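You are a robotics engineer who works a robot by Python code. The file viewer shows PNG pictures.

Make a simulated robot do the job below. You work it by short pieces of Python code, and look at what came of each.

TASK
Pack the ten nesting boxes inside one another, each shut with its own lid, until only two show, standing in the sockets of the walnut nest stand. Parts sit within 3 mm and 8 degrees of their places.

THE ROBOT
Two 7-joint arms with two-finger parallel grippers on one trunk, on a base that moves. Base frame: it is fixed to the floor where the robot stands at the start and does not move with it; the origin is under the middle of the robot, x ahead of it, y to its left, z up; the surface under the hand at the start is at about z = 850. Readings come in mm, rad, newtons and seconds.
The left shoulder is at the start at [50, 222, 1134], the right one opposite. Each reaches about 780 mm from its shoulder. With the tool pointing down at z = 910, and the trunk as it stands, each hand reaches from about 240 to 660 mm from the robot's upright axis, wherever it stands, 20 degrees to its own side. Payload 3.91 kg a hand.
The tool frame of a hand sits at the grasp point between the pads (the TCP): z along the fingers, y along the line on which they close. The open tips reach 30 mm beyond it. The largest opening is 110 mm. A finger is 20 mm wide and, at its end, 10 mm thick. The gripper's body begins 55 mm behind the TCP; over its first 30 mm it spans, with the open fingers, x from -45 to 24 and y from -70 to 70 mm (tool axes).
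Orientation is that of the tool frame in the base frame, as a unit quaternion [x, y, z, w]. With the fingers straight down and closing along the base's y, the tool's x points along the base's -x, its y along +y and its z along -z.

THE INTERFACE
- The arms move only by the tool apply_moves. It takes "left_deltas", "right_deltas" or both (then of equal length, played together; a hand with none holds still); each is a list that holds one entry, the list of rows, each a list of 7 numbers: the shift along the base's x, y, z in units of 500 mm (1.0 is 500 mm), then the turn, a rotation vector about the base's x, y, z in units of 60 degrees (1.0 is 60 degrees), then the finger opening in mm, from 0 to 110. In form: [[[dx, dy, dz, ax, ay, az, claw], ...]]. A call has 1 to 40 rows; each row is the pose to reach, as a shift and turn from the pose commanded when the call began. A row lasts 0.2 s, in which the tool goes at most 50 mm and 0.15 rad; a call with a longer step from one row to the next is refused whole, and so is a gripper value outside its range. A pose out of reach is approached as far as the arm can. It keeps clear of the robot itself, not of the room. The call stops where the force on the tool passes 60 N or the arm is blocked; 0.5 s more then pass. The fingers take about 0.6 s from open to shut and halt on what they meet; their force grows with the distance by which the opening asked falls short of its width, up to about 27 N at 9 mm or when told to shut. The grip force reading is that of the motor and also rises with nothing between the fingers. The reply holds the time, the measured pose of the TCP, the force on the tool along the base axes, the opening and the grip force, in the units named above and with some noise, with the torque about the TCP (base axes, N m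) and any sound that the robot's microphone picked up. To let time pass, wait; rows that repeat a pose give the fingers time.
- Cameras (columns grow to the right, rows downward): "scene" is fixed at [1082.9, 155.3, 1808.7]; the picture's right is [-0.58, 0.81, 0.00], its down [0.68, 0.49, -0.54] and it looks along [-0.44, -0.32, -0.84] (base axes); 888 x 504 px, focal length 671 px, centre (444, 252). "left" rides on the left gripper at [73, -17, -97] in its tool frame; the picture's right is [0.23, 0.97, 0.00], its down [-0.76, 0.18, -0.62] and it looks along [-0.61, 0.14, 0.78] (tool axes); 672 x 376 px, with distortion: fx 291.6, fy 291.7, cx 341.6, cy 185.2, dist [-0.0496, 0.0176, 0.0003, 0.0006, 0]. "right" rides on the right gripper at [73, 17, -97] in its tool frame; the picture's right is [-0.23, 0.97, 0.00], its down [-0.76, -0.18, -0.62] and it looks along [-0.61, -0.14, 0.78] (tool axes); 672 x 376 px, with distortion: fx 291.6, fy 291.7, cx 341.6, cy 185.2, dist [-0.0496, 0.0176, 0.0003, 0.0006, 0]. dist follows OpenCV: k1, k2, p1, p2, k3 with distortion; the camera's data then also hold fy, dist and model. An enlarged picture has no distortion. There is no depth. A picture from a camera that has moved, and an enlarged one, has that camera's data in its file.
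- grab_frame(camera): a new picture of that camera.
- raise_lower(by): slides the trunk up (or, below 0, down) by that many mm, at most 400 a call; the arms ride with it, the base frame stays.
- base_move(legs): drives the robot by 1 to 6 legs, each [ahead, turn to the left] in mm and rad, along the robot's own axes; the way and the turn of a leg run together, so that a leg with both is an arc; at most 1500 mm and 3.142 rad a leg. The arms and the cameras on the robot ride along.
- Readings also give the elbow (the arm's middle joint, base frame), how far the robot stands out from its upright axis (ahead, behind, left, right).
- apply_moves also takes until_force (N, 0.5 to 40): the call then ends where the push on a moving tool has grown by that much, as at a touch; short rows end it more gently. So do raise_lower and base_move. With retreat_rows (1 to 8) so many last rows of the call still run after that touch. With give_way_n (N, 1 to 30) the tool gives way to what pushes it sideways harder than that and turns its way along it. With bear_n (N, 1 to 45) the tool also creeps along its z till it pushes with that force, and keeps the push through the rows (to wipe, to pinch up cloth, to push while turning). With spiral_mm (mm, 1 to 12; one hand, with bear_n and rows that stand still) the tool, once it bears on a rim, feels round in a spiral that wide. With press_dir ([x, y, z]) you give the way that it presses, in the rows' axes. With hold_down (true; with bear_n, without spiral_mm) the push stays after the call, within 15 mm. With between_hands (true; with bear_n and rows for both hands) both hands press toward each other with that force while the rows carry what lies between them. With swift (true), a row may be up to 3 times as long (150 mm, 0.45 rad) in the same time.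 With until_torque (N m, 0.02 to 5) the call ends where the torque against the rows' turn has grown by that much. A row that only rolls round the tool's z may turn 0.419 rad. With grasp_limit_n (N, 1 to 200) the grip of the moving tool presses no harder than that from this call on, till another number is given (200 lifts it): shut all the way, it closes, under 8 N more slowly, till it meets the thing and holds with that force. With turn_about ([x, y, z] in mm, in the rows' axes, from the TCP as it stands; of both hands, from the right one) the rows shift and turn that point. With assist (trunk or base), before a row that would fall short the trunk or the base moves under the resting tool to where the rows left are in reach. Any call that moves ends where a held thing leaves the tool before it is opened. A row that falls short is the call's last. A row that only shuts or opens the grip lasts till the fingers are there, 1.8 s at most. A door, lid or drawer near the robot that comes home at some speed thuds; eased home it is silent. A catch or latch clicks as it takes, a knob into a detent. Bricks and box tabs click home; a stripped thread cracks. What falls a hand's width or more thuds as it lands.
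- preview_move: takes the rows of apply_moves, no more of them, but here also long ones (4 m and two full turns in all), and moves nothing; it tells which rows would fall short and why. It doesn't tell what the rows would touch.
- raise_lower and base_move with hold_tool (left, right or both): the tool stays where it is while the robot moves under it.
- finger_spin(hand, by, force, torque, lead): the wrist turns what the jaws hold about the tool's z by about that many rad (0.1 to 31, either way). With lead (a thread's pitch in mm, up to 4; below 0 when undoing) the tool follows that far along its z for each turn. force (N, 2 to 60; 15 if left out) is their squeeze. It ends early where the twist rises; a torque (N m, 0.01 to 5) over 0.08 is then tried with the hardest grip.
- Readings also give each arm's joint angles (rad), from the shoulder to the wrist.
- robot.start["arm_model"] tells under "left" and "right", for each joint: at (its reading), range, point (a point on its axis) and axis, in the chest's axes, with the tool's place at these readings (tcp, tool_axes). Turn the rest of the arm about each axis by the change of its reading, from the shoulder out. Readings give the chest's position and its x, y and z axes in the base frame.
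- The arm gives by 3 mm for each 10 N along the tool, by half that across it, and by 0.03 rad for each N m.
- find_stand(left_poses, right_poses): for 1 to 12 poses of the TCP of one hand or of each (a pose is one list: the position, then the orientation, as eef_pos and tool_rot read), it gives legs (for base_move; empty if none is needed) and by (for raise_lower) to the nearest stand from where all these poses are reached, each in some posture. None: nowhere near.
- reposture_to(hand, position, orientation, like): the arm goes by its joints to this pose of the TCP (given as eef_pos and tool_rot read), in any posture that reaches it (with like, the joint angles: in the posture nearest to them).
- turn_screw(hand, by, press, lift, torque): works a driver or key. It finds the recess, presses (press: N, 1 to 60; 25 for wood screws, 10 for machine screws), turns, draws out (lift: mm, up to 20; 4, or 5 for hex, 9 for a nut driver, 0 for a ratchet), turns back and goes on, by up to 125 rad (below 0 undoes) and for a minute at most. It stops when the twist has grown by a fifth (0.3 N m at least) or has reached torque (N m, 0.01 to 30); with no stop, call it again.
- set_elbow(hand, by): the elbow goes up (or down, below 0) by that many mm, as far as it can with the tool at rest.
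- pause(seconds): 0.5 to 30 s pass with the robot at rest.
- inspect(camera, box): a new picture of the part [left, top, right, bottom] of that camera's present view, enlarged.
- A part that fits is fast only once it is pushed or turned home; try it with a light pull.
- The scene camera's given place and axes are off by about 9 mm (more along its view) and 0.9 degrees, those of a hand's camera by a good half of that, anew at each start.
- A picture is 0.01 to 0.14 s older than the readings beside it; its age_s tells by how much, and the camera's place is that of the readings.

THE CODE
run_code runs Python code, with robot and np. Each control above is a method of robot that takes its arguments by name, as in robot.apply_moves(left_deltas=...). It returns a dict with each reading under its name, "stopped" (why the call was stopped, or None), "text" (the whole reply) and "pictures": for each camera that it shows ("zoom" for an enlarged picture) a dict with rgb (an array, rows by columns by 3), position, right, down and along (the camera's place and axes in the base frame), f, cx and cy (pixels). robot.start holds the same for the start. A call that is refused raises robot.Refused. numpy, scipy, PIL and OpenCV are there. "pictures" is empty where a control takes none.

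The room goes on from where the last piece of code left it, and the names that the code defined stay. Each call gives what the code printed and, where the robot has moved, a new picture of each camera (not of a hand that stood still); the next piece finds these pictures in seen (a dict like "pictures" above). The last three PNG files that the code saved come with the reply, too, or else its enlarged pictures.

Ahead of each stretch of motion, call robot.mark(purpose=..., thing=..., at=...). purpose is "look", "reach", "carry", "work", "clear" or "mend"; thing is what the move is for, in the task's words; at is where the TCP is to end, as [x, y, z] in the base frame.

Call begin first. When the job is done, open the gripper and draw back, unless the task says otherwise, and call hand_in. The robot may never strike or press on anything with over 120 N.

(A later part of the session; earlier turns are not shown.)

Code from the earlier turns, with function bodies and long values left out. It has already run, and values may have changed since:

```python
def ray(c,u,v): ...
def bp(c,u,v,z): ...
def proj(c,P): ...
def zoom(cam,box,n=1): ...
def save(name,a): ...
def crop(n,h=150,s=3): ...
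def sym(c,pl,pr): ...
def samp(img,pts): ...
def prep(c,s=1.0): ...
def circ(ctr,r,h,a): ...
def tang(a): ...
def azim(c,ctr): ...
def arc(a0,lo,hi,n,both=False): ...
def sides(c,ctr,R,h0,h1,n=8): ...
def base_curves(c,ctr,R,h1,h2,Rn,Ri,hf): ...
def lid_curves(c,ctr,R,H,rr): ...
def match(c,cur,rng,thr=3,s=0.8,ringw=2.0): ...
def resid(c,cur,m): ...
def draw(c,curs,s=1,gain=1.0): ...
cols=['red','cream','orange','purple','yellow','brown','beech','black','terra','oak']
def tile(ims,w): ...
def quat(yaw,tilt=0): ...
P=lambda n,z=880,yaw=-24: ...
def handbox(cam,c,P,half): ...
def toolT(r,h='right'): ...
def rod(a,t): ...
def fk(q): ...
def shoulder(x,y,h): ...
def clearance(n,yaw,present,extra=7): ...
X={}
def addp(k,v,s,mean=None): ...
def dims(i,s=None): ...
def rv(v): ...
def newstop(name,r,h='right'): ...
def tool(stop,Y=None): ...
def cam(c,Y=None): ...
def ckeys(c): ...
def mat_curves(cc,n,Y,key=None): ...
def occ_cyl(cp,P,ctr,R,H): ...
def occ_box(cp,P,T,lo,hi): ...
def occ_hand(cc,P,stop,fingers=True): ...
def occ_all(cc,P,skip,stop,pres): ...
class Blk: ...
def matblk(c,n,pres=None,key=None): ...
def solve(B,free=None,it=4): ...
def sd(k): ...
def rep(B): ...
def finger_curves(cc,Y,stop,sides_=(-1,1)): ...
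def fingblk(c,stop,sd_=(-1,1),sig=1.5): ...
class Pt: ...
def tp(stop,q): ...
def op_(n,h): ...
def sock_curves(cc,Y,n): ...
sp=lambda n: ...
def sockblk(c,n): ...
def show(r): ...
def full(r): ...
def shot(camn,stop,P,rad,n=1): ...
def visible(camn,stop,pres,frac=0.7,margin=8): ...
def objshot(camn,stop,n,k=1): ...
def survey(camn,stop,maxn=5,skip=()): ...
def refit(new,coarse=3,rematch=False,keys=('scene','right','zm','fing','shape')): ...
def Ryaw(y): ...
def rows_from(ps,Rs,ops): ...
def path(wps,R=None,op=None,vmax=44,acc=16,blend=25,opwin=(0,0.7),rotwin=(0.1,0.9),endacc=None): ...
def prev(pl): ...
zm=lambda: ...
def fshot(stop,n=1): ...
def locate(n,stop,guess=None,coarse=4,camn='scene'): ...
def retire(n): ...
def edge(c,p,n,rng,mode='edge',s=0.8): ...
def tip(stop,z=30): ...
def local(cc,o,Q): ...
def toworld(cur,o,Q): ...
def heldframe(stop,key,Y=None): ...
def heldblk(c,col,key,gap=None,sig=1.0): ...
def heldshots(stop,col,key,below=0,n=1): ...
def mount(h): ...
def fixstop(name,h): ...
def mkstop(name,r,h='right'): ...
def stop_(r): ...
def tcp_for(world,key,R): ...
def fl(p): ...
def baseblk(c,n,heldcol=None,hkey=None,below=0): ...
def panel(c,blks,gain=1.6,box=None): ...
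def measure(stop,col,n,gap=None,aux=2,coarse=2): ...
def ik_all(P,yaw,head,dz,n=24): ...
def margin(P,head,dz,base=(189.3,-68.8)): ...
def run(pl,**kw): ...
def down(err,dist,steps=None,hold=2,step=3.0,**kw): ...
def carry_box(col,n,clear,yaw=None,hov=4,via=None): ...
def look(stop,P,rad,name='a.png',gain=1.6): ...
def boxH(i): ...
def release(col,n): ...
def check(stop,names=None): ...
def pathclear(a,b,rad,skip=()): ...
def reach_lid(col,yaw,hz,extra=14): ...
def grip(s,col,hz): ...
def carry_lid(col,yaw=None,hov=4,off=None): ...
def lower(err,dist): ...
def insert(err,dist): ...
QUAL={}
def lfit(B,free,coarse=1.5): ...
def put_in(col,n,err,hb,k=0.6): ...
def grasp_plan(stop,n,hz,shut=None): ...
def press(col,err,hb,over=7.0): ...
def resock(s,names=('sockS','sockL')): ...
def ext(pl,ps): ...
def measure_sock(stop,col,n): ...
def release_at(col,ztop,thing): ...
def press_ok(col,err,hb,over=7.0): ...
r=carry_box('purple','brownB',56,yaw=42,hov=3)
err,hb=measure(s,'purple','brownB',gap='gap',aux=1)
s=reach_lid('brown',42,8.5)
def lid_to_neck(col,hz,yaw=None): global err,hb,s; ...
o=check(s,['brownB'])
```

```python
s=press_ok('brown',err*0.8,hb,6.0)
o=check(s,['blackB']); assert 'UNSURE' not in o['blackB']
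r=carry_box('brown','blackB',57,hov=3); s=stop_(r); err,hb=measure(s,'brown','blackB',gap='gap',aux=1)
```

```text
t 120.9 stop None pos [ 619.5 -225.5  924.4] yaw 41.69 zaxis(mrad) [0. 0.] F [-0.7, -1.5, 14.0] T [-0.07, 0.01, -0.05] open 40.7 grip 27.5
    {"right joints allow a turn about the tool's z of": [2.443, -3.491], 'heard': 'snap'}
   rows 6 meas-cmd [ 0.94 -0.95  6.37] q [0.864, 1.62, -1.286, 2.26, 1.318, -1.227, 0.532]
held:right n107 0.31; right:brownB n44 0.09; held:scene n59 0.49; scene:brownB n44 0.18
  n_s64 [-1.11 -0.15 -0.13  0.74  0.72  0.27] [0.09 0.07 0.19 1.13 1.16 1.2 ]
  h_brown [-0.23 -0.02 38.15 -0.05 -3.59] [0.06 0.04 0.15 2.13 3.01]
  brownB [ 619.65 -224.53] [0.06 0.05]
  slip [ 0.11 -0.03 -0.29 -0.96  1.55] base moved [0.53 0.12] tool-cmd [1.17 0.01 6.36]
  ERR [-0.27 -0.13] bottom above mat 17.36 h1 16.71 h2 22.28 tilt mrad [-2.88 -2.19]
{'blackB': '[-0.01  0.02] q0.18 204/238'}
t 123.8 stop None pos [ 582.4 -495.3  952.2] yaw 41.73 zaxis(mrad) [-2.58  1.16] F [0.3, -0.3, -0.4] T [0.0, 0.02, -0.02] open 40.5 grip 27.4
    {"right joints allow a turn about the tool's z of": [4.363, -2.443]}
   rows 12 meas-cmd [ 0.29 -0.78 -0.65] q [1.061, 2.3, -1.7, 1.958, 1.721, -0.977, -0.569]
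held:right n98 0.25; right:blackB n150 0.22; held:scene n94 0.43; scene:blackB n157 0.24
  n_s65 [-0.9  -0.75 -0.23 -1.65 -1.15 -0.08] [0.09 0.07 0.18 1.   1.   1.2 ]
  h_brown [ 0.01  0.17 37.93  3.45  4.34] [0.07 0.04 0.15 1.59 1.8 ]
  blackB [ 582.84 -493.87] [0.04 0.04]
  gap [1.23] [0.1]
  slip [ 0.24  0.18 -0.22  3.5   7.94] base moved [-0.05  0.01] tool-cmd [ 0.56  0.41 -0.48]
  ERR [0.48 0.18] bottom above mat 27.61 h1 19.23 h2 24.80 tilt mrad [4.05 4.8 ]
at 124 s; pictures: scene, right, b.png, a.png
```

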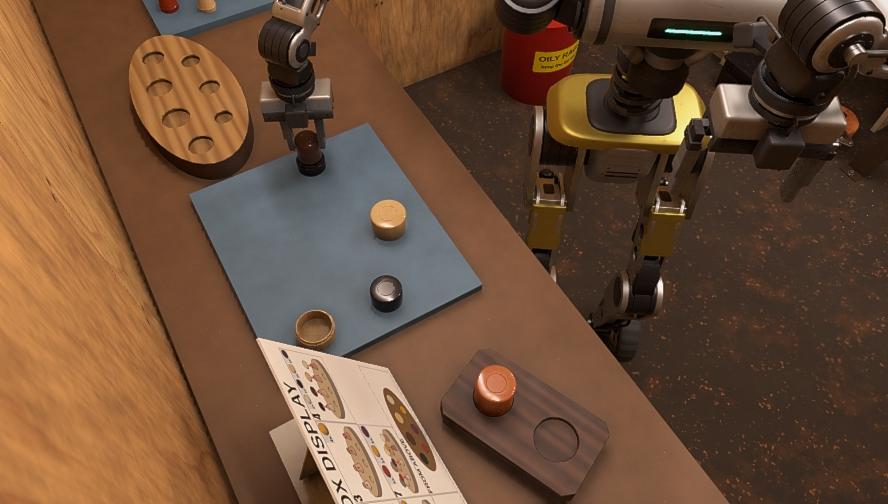

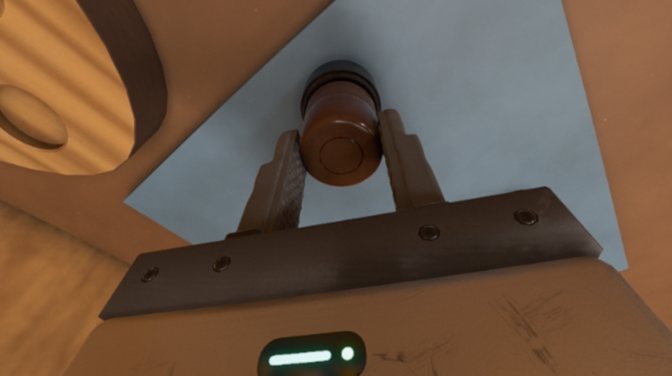

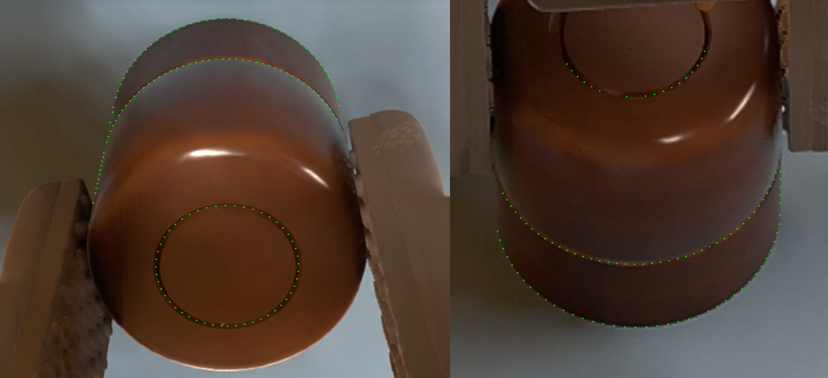

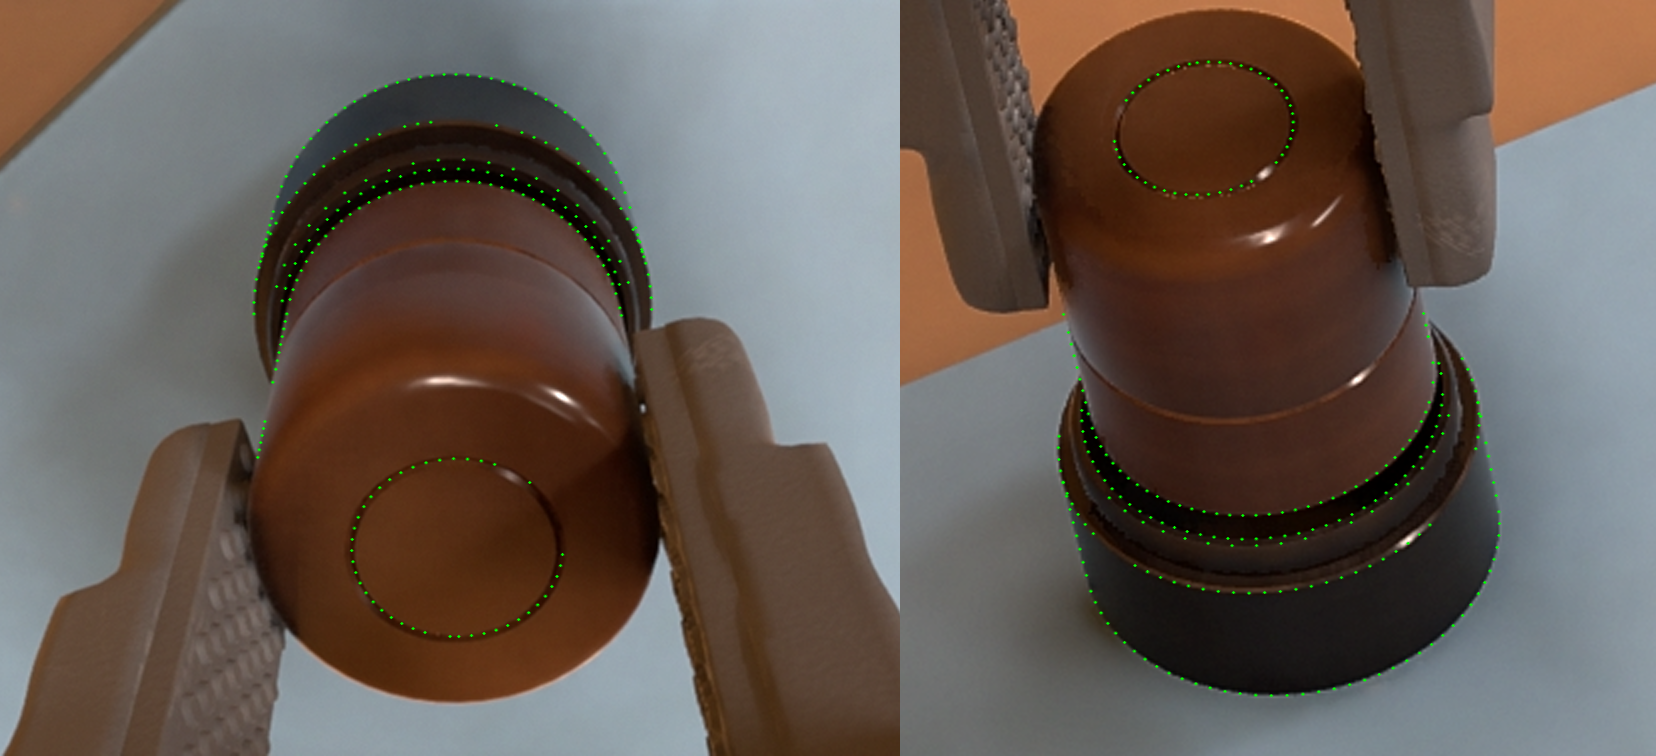

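```python
s=put_in('brown','blackB',err,hb+0.2)
o=check(s,['blackL']); assert 'UNSURE' not in o['blackL']
s=reach_lid('black',42,9)
```

```text
t 125.6 stop None pos [ 582.9 -494.1  927.8] yaw 41.84 zaxis(mrad) [-2.58  1.15] F [-0.5, 0.0, 1.3] T [0.03, 0.02, -0.02] open 40.5 grip 27.0
    {"right joints allow a turn about the tool's z of": [4.363, -2.443]}
   rows 8 meas-cmd [ 0.5   0.31 -0.04] q [1.065, 2.251, -1.773, 1.936, 1.689, -0.908, -0.55]
bottom [-1.44 -0.07  3.23]
t 127.0 stop None pos [ 582.4 -494.5  953. ] yaw 41.84 zaxis(mrad) [-2.58  1.15] F [0.0, 0.4, 1.0] T [0.0, 0.0, 0.03] open 51.4 grip 0.1
    {"right joints allow a turn about the tool's z of": [4.363, -2.443]}
   rows 4 meas-cmd [ 0.   -0.09 -1.4 ] q [1.066, 2.307, -1.695, 1.96, 1.723, -0.988, -0.574]
{'blackL': '[0.03 0.01] q0.09 122/124'}
t 129.6 stop None pos [ 713.6 -212.1  936.5] yaw 41.58 zaxis(mrad) [-0.71  1.87] F [0.1, 0.1, -0.9] T [0.01, 0.01, -0.01] open 65.6 grip 0.0
    {"right joints allow a turn about the tool's z of": [2.618, -3.316]}
   rows 11 meas-cmd [ 0.4   1.51 -0.  ] q [1.007, 1.435, -1.258, 1.902, 1.422, -1.363, 0.314]
right:s68:blackL n118 0.24; scene:s68:blackL n82 0.18
  n_s68 [-0.55  0.88  0.08 -0.03 -1.09 -0.77] [0.1  0.08 0.15 1.03 1.07 1.2 ]
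  blackL [ 713.88 -213.13] [0.05 0.04]
  lid moved [ 0.07 -0.02] err [ 0.21 -0.62] tool-cmd [0.55 1.07 0.34]
at 130 s; pictures: scene, right, b.png, a.png
```

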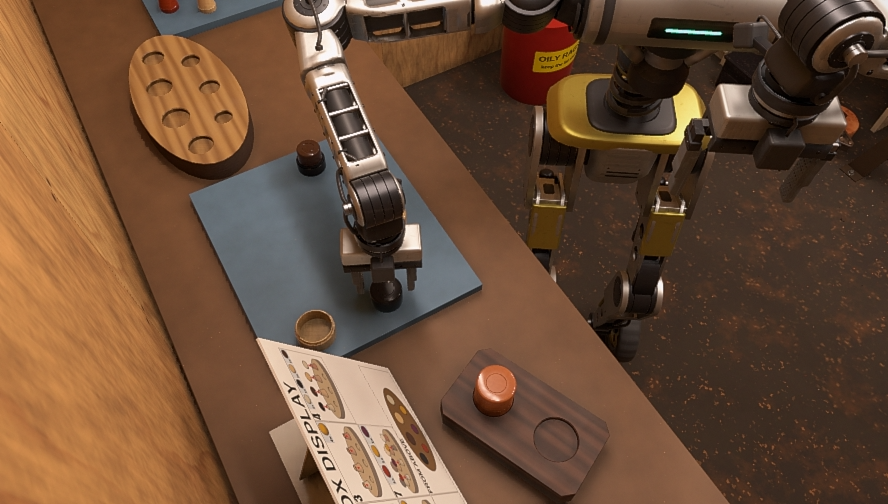

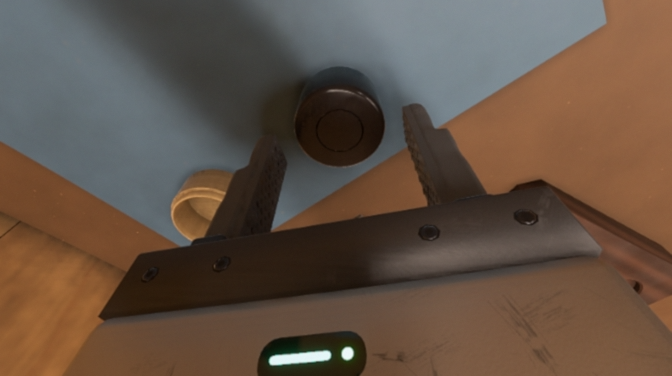

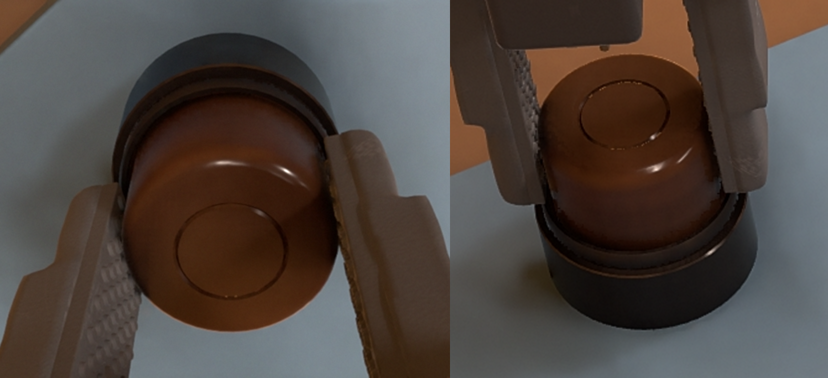

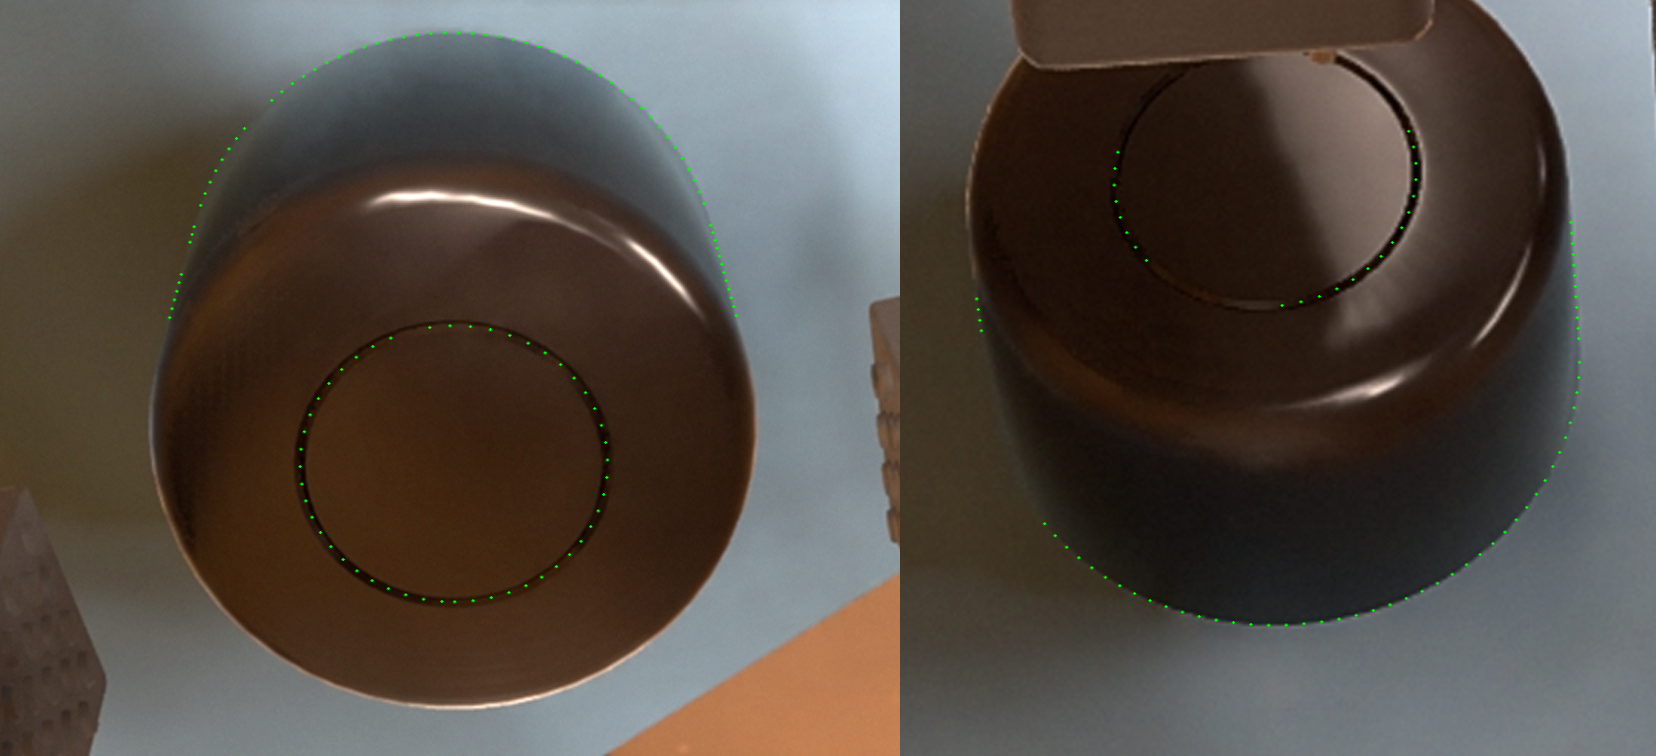

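```python
o=check(s,['blackB']); assert 'UNSURE' not in o['blackB']
lid_to_neck('black',9)
```

```text
{'blackB': '[-0.19 -0.03] q0.23 143/168'}
t 131.6 stop None pos [ 714.7 -211.6  907.6] yaw 41.58 zaxis(mrad) [-0.71  1.87] F [0.3, -0.7, -0.3] T [0.01, -0.01, 0.01] open 49.6 grip 26.7
    {"right joints allow a turn about the tool's z of": [2.618, -3.316]}
   rows 5 meas-cmd [ 1.4   2.32 -0.35] q [0.956, 1.407, -1.286, 1.866, 1.382, -1.292, 0.314]
held:right n105 0.22; held:scene n41 0.15
  n_s69 [ 1.35  0.08  0.03  0.24 -0.88 -0.66] [0.16 0.15 0.32 1.19 1.19 1.2 ]
  h_black [  0.28  -0.02  39.08   1.99 -15.35] [0.05 0.04 0.15 1.84 2.28]
  lid at [-0.1  -0.04 -0.47] tool-cmd [ 0.73  0.91 -0.46]
t 134.4 stop None pos [ 581.7 -495.7  958. ] yaw 41.69 zaxis(mrad) [-4.45  0.45] F [-0.2, 0.1, -0.3] T [-0.01, 0.01, -0.01] open 49.6 grip 27.2
    {"right joints allow a turn about the tool's z of": [4.363, -2.443]}
   rows 12 meas-cmd [-0.74 -1.53 -1.47] q [1.079, 2.316, -1.686, 1.963, 1.721, -1.007, -0.572]
held:right n93 0.39; right:blackB n119 0.19; held:scene n85 0.19; scene:blackB n147 0.25
  n_s70 [-0.21 -0.48 -0.91 -0.52  0.24  0.27] [0.09 0.08 0.18 0.99 0.99 1.2 ]
  h_black [ 0.35  0.08 39.37  0.64 -5.17] [0.07 0.06 0.15 2.23 3.11]
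  blackB [ 582.67 -493.9 ] [0.04 0.04]
  slip [ 0.08  0.1   0.29 -1.35 10.18] base moved [-0.17 -0.03] tool-cmd [-0.01 -1.08 -0.74]
  ERR [0.7 1.5] bottom above mat 50.48 h1 19.23 h2 24.80 tilt mrad [-0.91 -3.66]
t 135.6 stop None pos [ 581.7 -492.7  937.8] yaw 41.69 zaxis(mrad) [-4.45  0.45] F [-0.5, 0.9, -1.0] T [0.01, -0.02, 0.02] open 49.6 grip 27.0
    {"right joints allow a turn about the tool's z of": [4.363, -2.443]}
   rows 4 meas-cmd [-1.15  0.57  1.41] q [1.08, 2.272, -1.751, 1.948, 1.689, -0.946, -0.548]
held:right n99 0.30; right:blackB n77 0.13; held:scene n80 0.24; scene:blackB n83 0.19
  n_s71 [ 0.88 -0.31 -0.72 -0.08  0.15  0.11] [0.08 0.07 0.19 1.05 1.06 1.2 ]
  h_black [ 0.23  0.01 39.69  1.5  -5.21] [0.06 0.05 0.15 1.94 2.72]
  blackB [ 582.64 -493.89] [0.05 0.05]
  slip [-0.13 -0.07  0.32  0.85 -0.04] base moved [-0.03  0.01] tool-cmd [ 0.23 -0.02  0.72]
  ERR [-0.17 -0.44] bottom above mat 28.54 h1 19.23 h2 24.80 tilt mrad [-2.45 -2.04]
at 136 s; pictures: scene, right, a.png
```

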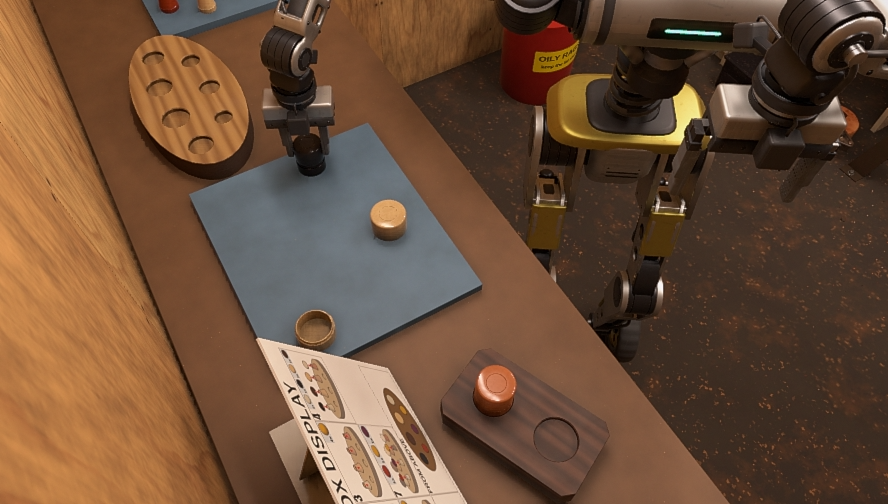

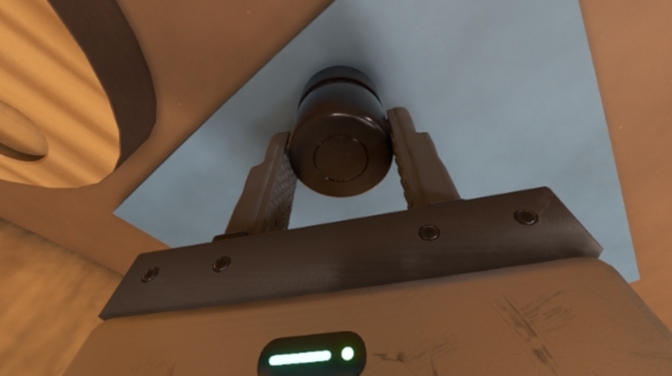

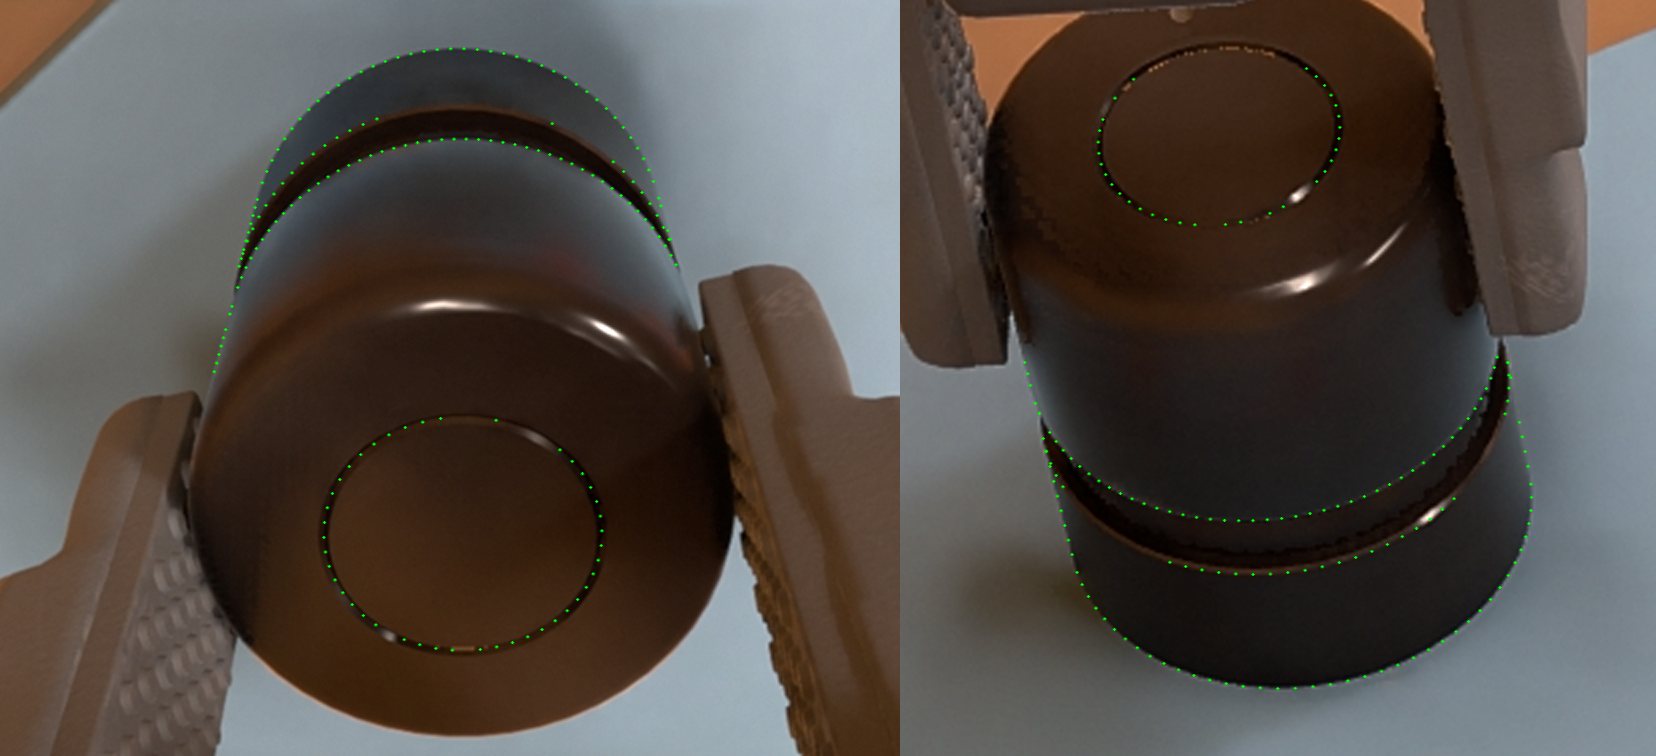

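```python
s=press_ok('black',err*0.8,hb,6.0)
o=check(s,['oakB']); assert 'UNSURE' not in o['oakB']
r=carry_box('black','oakB',46,hov=3); s=stop_(r); err,hb=measure(s,'black','oakB',gap='gap',aux=1)
```

```text
t 137.1 stop None pos [ 581.5 -493.4  928.5] yaw 41.69 zaxis(mrad) [ 0.71 -1.87] F [-0.1, -1.8, 16.0] T [-0.01, 0.01, 0.0] open 49.6 grip 27.2
    {"right joints allow a turn about the tool's z of": [4.363, -2.443], 'heard': 'snap'}
   rows 6 meas-cmd [-1.22  0.22  7.42] q [1.082, 2.251, -1.78, 1.936, 1.674, -0.913, -0.539]
held:right n105 0.32; right:blackB n48 0.10; held:scene n76 0.61; scene:blackB n47 0.10
  n_s72 [-0.07 -1.22 -0.52  0.22  0.55  0.28] [0.09 0.08 0.2  1.12 1.11 1.2 ]
  h_black [  0.14  -0.06  39.81   3.47 -10.39] [0.06 0.05 0.16 1.91 2.38]
  blackB [ 583.01 -493.87] [0.06 0.06]
  slip [-0.09 -0.07  0.12  1.97 -5.19] base moved [0.37 0.02] tool-cmd [0.48 0.09 7.54]
  ERR [-0.2  -0.07] bottom above mat 19.93 h1 19.23 h2 24.80 tilt mrad [-11.85  -1.24]
{'oakB': '[ 0.02 -0.01] q0.17 226/238'}
t 140.0 stop None pos [ 826.1 -259.5  959.4] yaw 41.69 zaxis(mrad) [-1.87 -0.71] F [0.4, -0.4, -0.6] T [0.0, 0.0, 0.0] open 49.6 grip 26.7
    {"right joints allow a turn about the tool's z of": [2.967, -2.793]}
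   rows 13 meas-cmd [-0.39  0.39 -0.06] q [1.119, 1.285, -1.199, 1.361, 1.464, -1.485, -0.098]
held:right n71 0.54; right:oakB n142 0.26; held:scene n54 0.25; scene:oakB n146 0.24
  n_s73 [ 0.21 -1.69 -0.49 -1.12  0.34  0.11] [0.09 0.09 0.22 1.07 1.03 1.2 ]
  h_black [ 0.56 -0.07 39.77  0.85  6.1 ] [0.08 0.05 0.2  1.68 2.62]
  oakB [ 827.05 -259.57] [0.03 0.03]
  gap [1.17] [0.18]
  slip [ 0.42 -0.01 -0.03 -2.62 16.49] base moved [ 0.02 -0.04] tool-cmd [-0.01 -0.63  0.24]
  ERR [1.15 1.52] bottom above mat 30.65 h1 21.74 h2 27.31 tilt mrad [6.06 5.54]
at 140 s; pictures: scene, right, b.png, a.png
```

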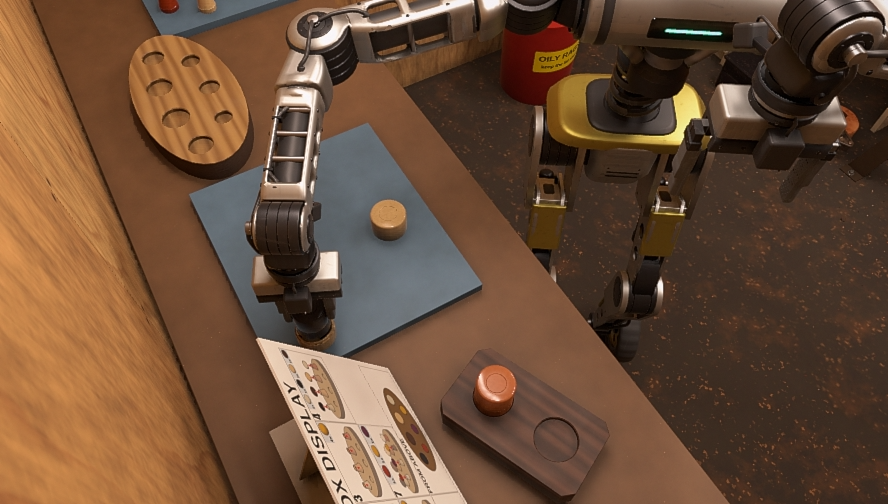

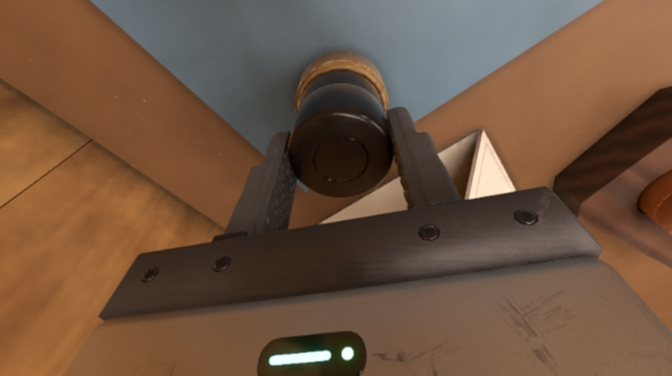

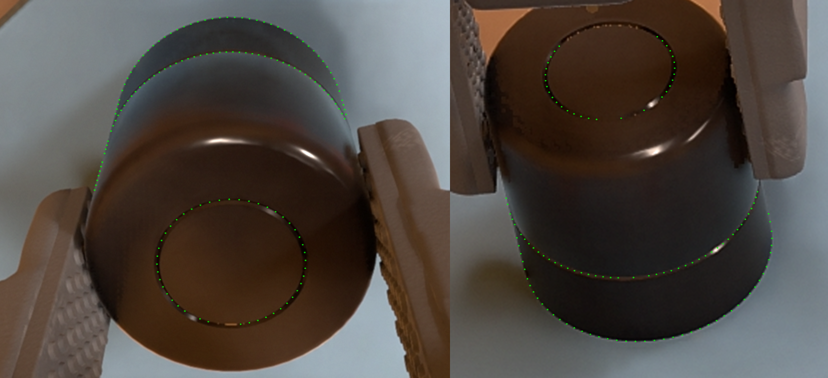

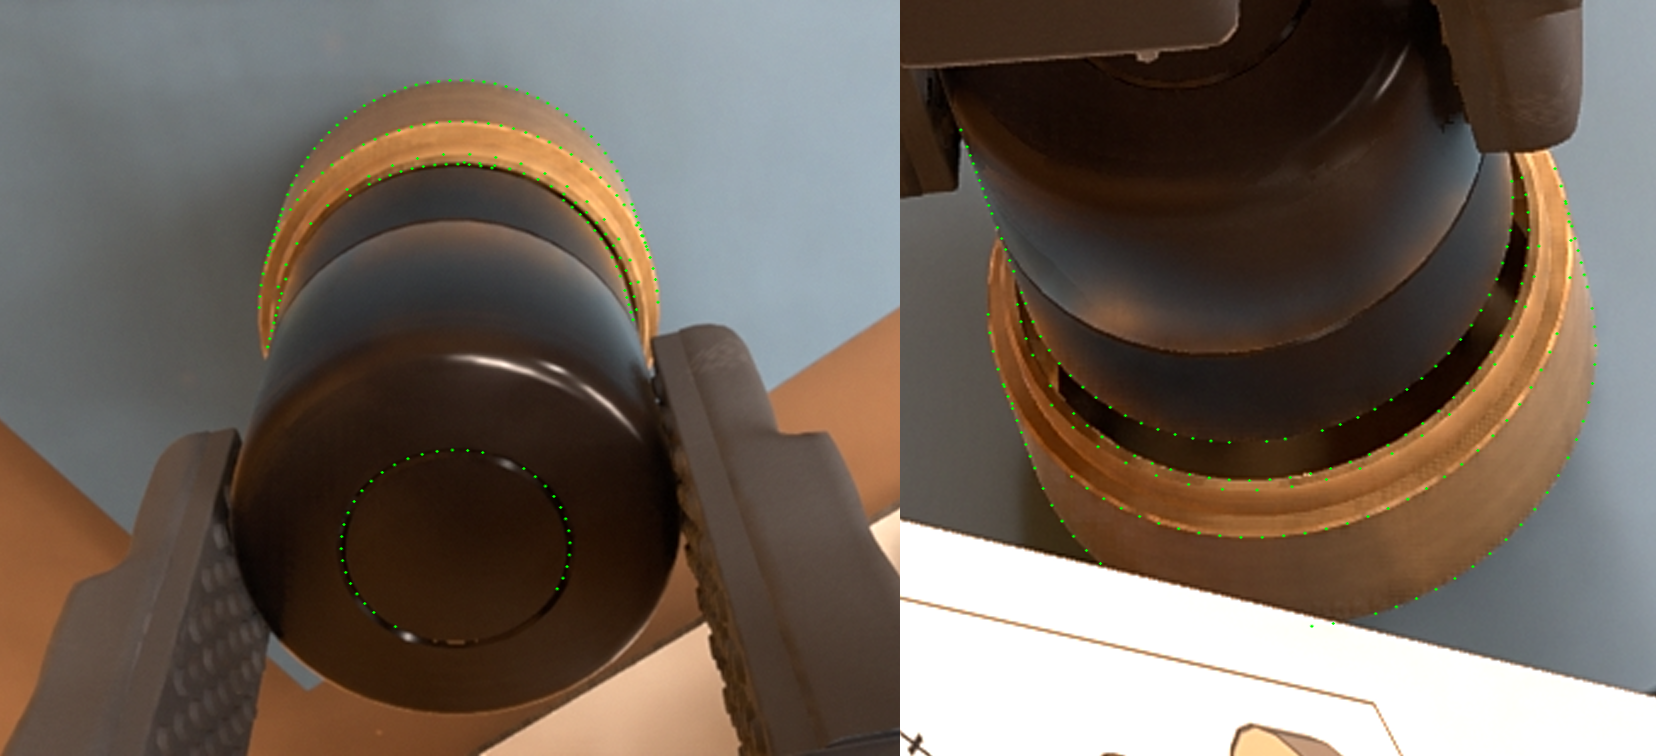

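```python
s=put_in('black','oakB',err,hb+0.1,k=0.7)
o=check(s,['oakL']); assert 'UNSURE' not in o['oakL']
s=reach_lid('oak',42,8)
```

```text
t 141.9 stop None pos [ 828.1 -257.8  932.3] yaw 41.58 zaxis(mrad) [-4.45  0.45] F [-0.5, 0.2, 0.4] T [0.01, -0.05, 0.0] open 49.6 grip 26.8
    {"right joints allow a turn about the tool's z of": [2.967, -2.793]}
   rows 8 meas-cmd [0.81 1.02 0.78] q [1.07, 1.257, -1.211, 1.326, 1.456, -1.419, -0.105]
bottom [1.03 1.13 2.6 ]
t 143.2 stop None pos [ 829.2 -257.9  962.7] yaw 41.58 zaxis(mrad) [-2.58  1.16] F [0.1, 0.3, -0.2] T [0.01, 0.02, 0.0] open 60.6 grip 0.2
    {"right joints allow a turn about the tool's z of": [2.967, -2.793]}
   rows 4 meas-cmd [1.91 0.92 0.27] q [1.114, 1.279, -1.18, 1.36, 1.457, -1.496, -0.098]
{'oakL': '[-0.01  0.03] q0.18 124/124'}
t 145.4 stop None pos [ 602.8 -298.9  943.4] yaw 41.69 zaxis(mrad) [-2.58  1.16] F [0.4, 0.2, 0.6] T [0.0, -0.01, 0.02] open 72.9 grip 0.0
    {"right joints allow a turn about the tool's z of": [2.618, -3.316]}
   rows 9 meas-cmd [ 0.43 -0.03  1.38] q [0.948, 1.927, -1.429, 2.314, 1.415, -1.101, 0.283]
right:s76:oakL n121 0.21; scene:s76:oakL n121 0.20
  n_s76 [ 0.25 -1.27  0.52 -1.74  0.64  0.05] [0.09 0.08 0.15 1.   1.03 1.2 ]
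  oakL [ 602.97 -298.33] [0.04 0.04]
  lid moved [0.   0.03] err [0.83 0.59] tool-cmd [-0.16 -0.11  0.62]
at 145 s; pictures: scene, right, b.png, a.png
```

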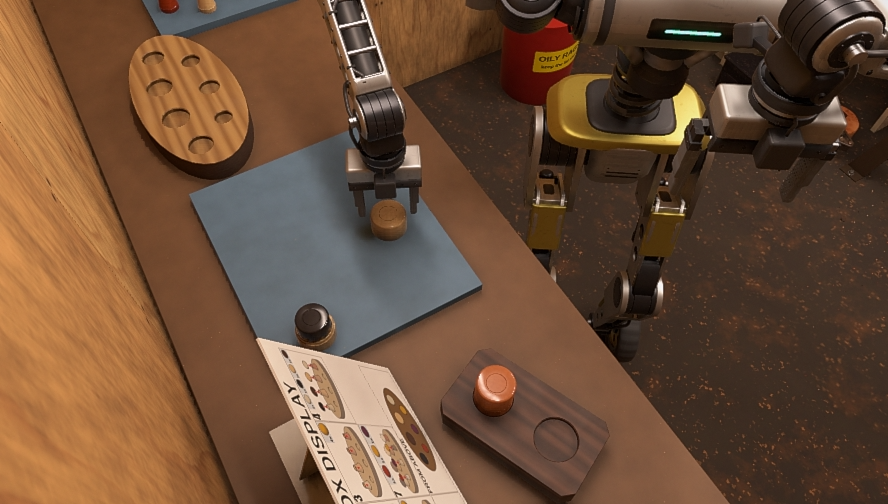

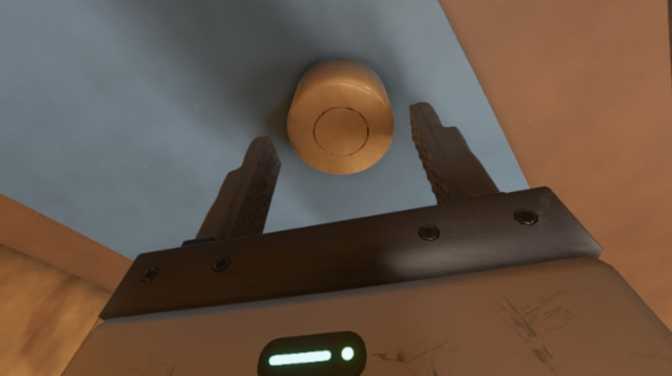

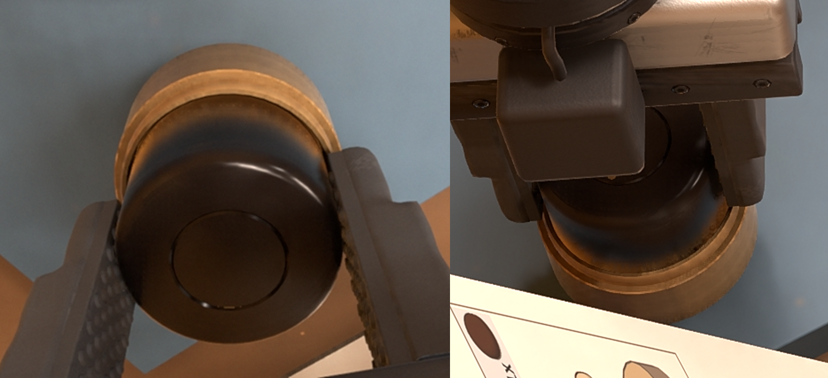

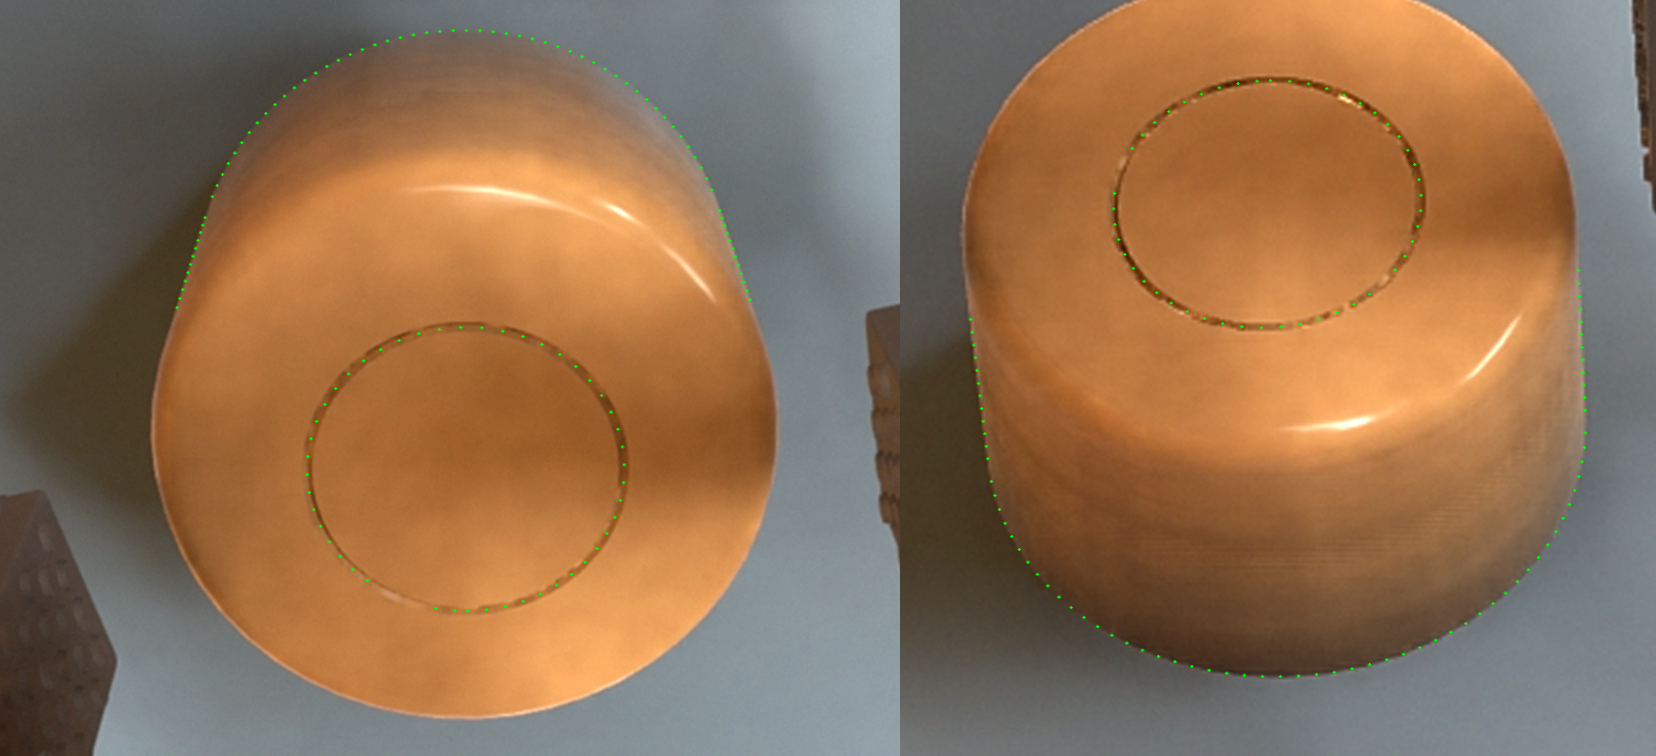

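```python
o=check(s,['oakB']); assert 'UNSURE' not in o['oakB']
lid_to_neck('oak',8)
```

```text
{'oakB': '[0.01 0.59] q0.18 145/166'}
t 147.4 stop None pos [ 602.  -299.2  906.7] yaw 41.69 zaxis(mrad) [-2.58  1.16] F [1.0, 0.9, -0.1] T [-0.04, -0.02, 0.02] open 58.9 grip 26.5
    {"right joints allow a turn about the tool's z of": [2.618, -3.316]}
   rows 5 meas-cmd [-0.78 -0.63  0.03] q [0.894, 1.854, -1.503, 2.262, 1.316, -1.009, 0.332]
held:right n99 0.19; held:scene n61 0.18
  n_s77 [ 0.34 -0.1  -0.55  0.43  0.66 -0.17] [0.18 0.16 0.3  1.17 1.16 1.2 ]
  h_oak [-0.29 -0.09 38.22  2.76 -1.42] [0.05 0.04 0.15 1.6  1.97]
  lid at [ 0.06 -0.46 -0.29] tool-cmd [ 0.02 -0.36  0.15]
t 150.0 stop None pos [ 826.5 -260.2  966.4] yaw 41.69 zaxis(mrad) [-2.58  1.16] F [0.9, 0.2, -0.3] T [-0.03, 0.0, -0.03] open 58.9 grip 27.0
    {"right joints allow a turn about the tool's z of": [2.967, -2.793]}
   rows 11 meas-cmd [ 0.32 -0.59 -0.25] q [1.11, 1.285, -1.157, 1.365, 1.456, -1.515, -0.099]
held:right n104 0.18; right:oakB n132 0.22; held:scene n53 0.14; scene:oakB n141 0.28
  n_s78 [ 0.38 -0.19 -0.67 -1.04  0.4  -0.17] [0.08 0.08 0.19 1.01 0.98 1.2 ]
  h_oak [-0.26 -0.07 38.19  2.47  2.5 ] [0.06 0.05 0.15 2.07 2.66]
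  oakB [ 827.06 -258.98] [0.03 0.03]
  slip [ 0.03  0.02 -0.03 -0.29  3.91] base moved [-0.  0.] tool-cmd [ 1.05 -0.87  0.26]
  ERR [-0.34  1.33] bottom above mat 59.83 h1 21.74 h2 27.31 tilt mrad [2.22 2.27]
t 151.3 stop None pos [ 826.6 -258.5  936.6] yaw 41.69 zaxis(mrad) [-2.58  1.16] F [0.1, -0.6, 0.2] T [0.0, 0.0, 0.01] open 58.9 grip 27.0
    {"right joints allow a turn about the tool's z of": [2.967, -2.793]}
   rows 5 meas-cmd [ 0.62  0.31 -0.13] q [1.052, 1.265, -1.173, 1.344, 1.449, -1.44, -0.101]
held:right n106 0.22; right:oakB n72 0.20; held:scene n45 0.23; scene:oakB n63 0.55
  n_s79 [ 0.72 -0.5  -0.89 -0.2   0.93 -0.27] [0.08 0.08 0.18 1.12 1.09 1.2 ]
  h_oak [-0.3  -0.13 38.32  4.63  0.89] [0.05 0.05 0.15 1.97 2.25]
  oakB [ 826.61 -259.4 ] [0.05 0.06]
  slip [-0.04 -0.06  0.12  2.16 -1.61] base moved [-0.44 -0.43] tool-cmd [ 0.2  -0.56  0.04]
  ERR [ 0.25 -0.14] bottom above mat 29.56 h1 21.74 h2 27.31 tilt mrad [0.95 3.94]
at 151 s; pictures: scene, right, a.png
```

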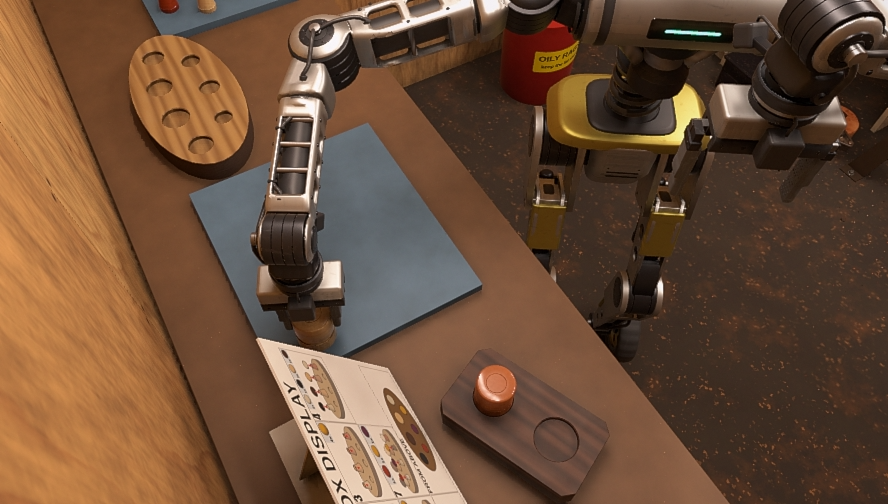

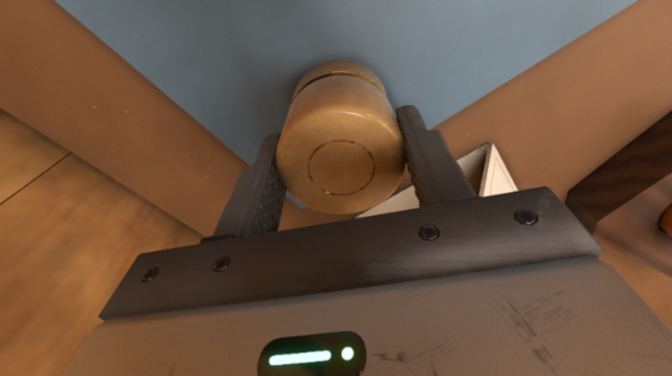

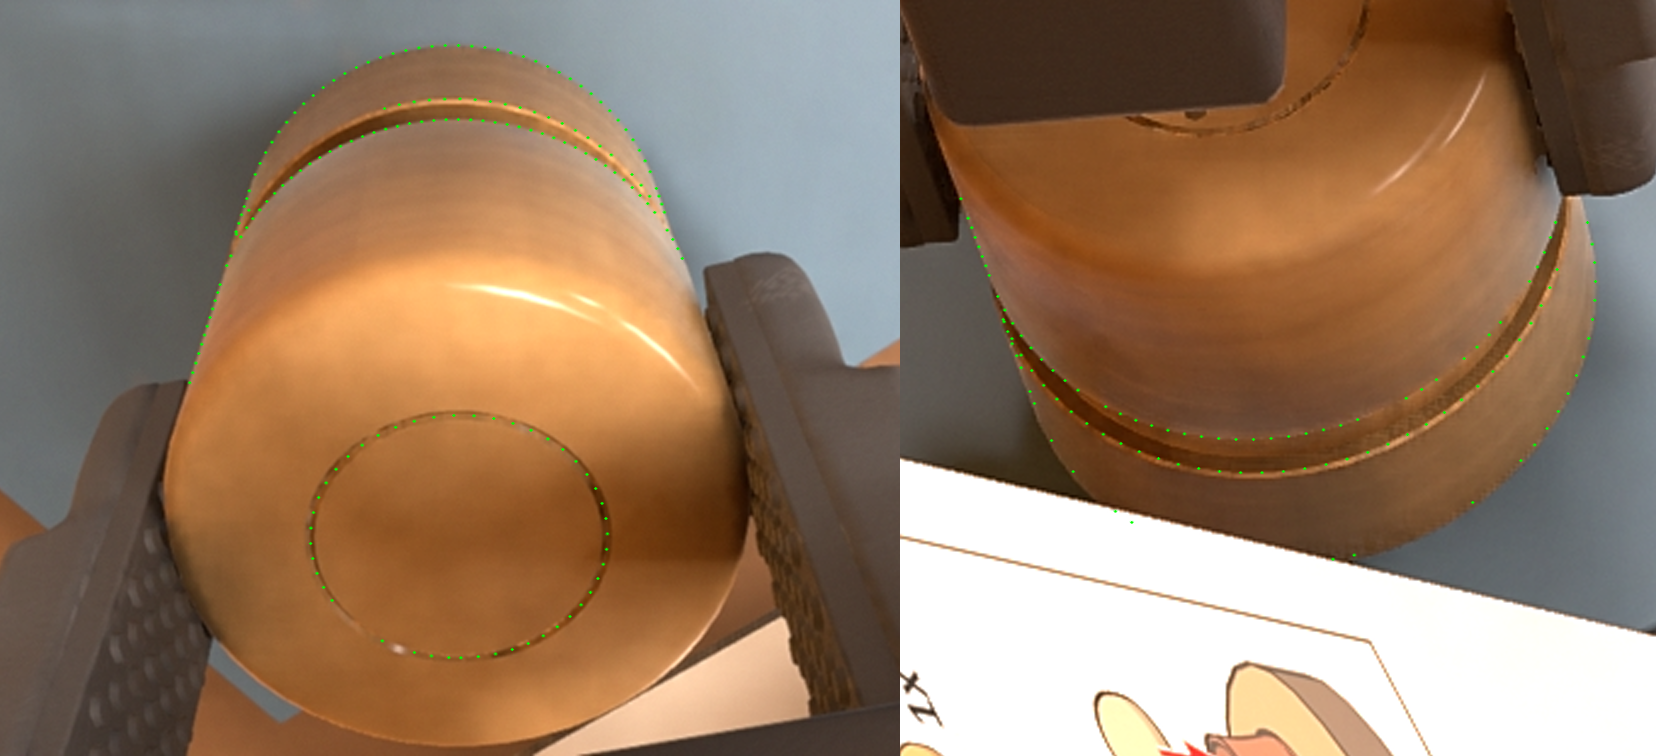

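```python
X['oakB']=np.array([827.06,-258.98]); X['n_'+s][:2]+=0.25
err,hb=measure(s,'oak','oakB',aux=0,coarse=0)
assert np.linalg.norm(err)<1.2
s=press_ok('oak',err*0.8,hb,7.5)
resock(s,('sockL',))
```

```text
held:right n104 0.20; right:oakB n70 0.20; held:scene n46 0.20; scene:oakB n56 0.14
  n_s79 [ 0.99 -0.19 -0.29  0.05  0.25 -0.26] [0.07 0.08 0.18 1.11 1.08 1.2 ]
  h_oak [-0.26 -0.08 38.16  5.25 -1.02] [0.05 0.05 0.15 1.96 2.33]
  oakB [ 827.06 -259.  ] [0.05 0.05]
  slip [ 0.05  0.05 -0.15  0.63 -1.9 ] base moved [ 0.   -0.02] tool-cmd [ 0.47 -0.25  0.63]
  ERR [ 0.47 -0.06] bottom above mat 30.31 h1 21.74 h2 27.31 tilt mrad [-1.58  2.89]
t 152.8 stop None pos [ 827.5 -257.9  929.3] yaw 41.47 zaxis(mrad) [1.87 0.71] F [-1.7, -1.2, 16.0] T [-0.06, 0.1, -0.01] open 58.9 grip 26.8
    {"right joints allow a turn about the tool's z of": [3.142, -2.793], 'heard': 'snap'}
   rows 6 meas-cmd [1.14 0.96 8.64] q [1.035, 1.253, -1.175, 1.323, 1.445, -1.417, -0.108]
held:right n98 0.60; right:oakB n46 0.12; held:scene n49 0.21; scene:oakB n33 0.16
  n_s80 [ 0.64  0.28 -0.05 -0.49  0.46  0.34] [0.09 0.08 0.19 1.15 1.16 1.2 ]
  h_oak [ 0.12  0.06 38.07  3.57  5.29] [0.07 0.06 0.15 2.14 2.61]
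  oakB [ 827.35 -258.74] [0.07 0.06]
  slip [ 0.37  0.14 -0.09 -1.68  6.3 ] base moved [0.28 0.26] tool-cmd [ 0.84 -0.08  9.06]
  ERR [0.18 0.16] bottom above mat 22.76 h1 21.74 h2 27.31 tilt mrad [-0.77  4.35]
scenesockL n130 0.18
  sockL [753.89 121.11  30.33] [0.03 0.03 0.02]
{'sockL': array([-0.  ,  0.01, -0.01])} [890.39   6.9    1.51]
at 153 s; pictures: scene, right, a.png, b.png
```

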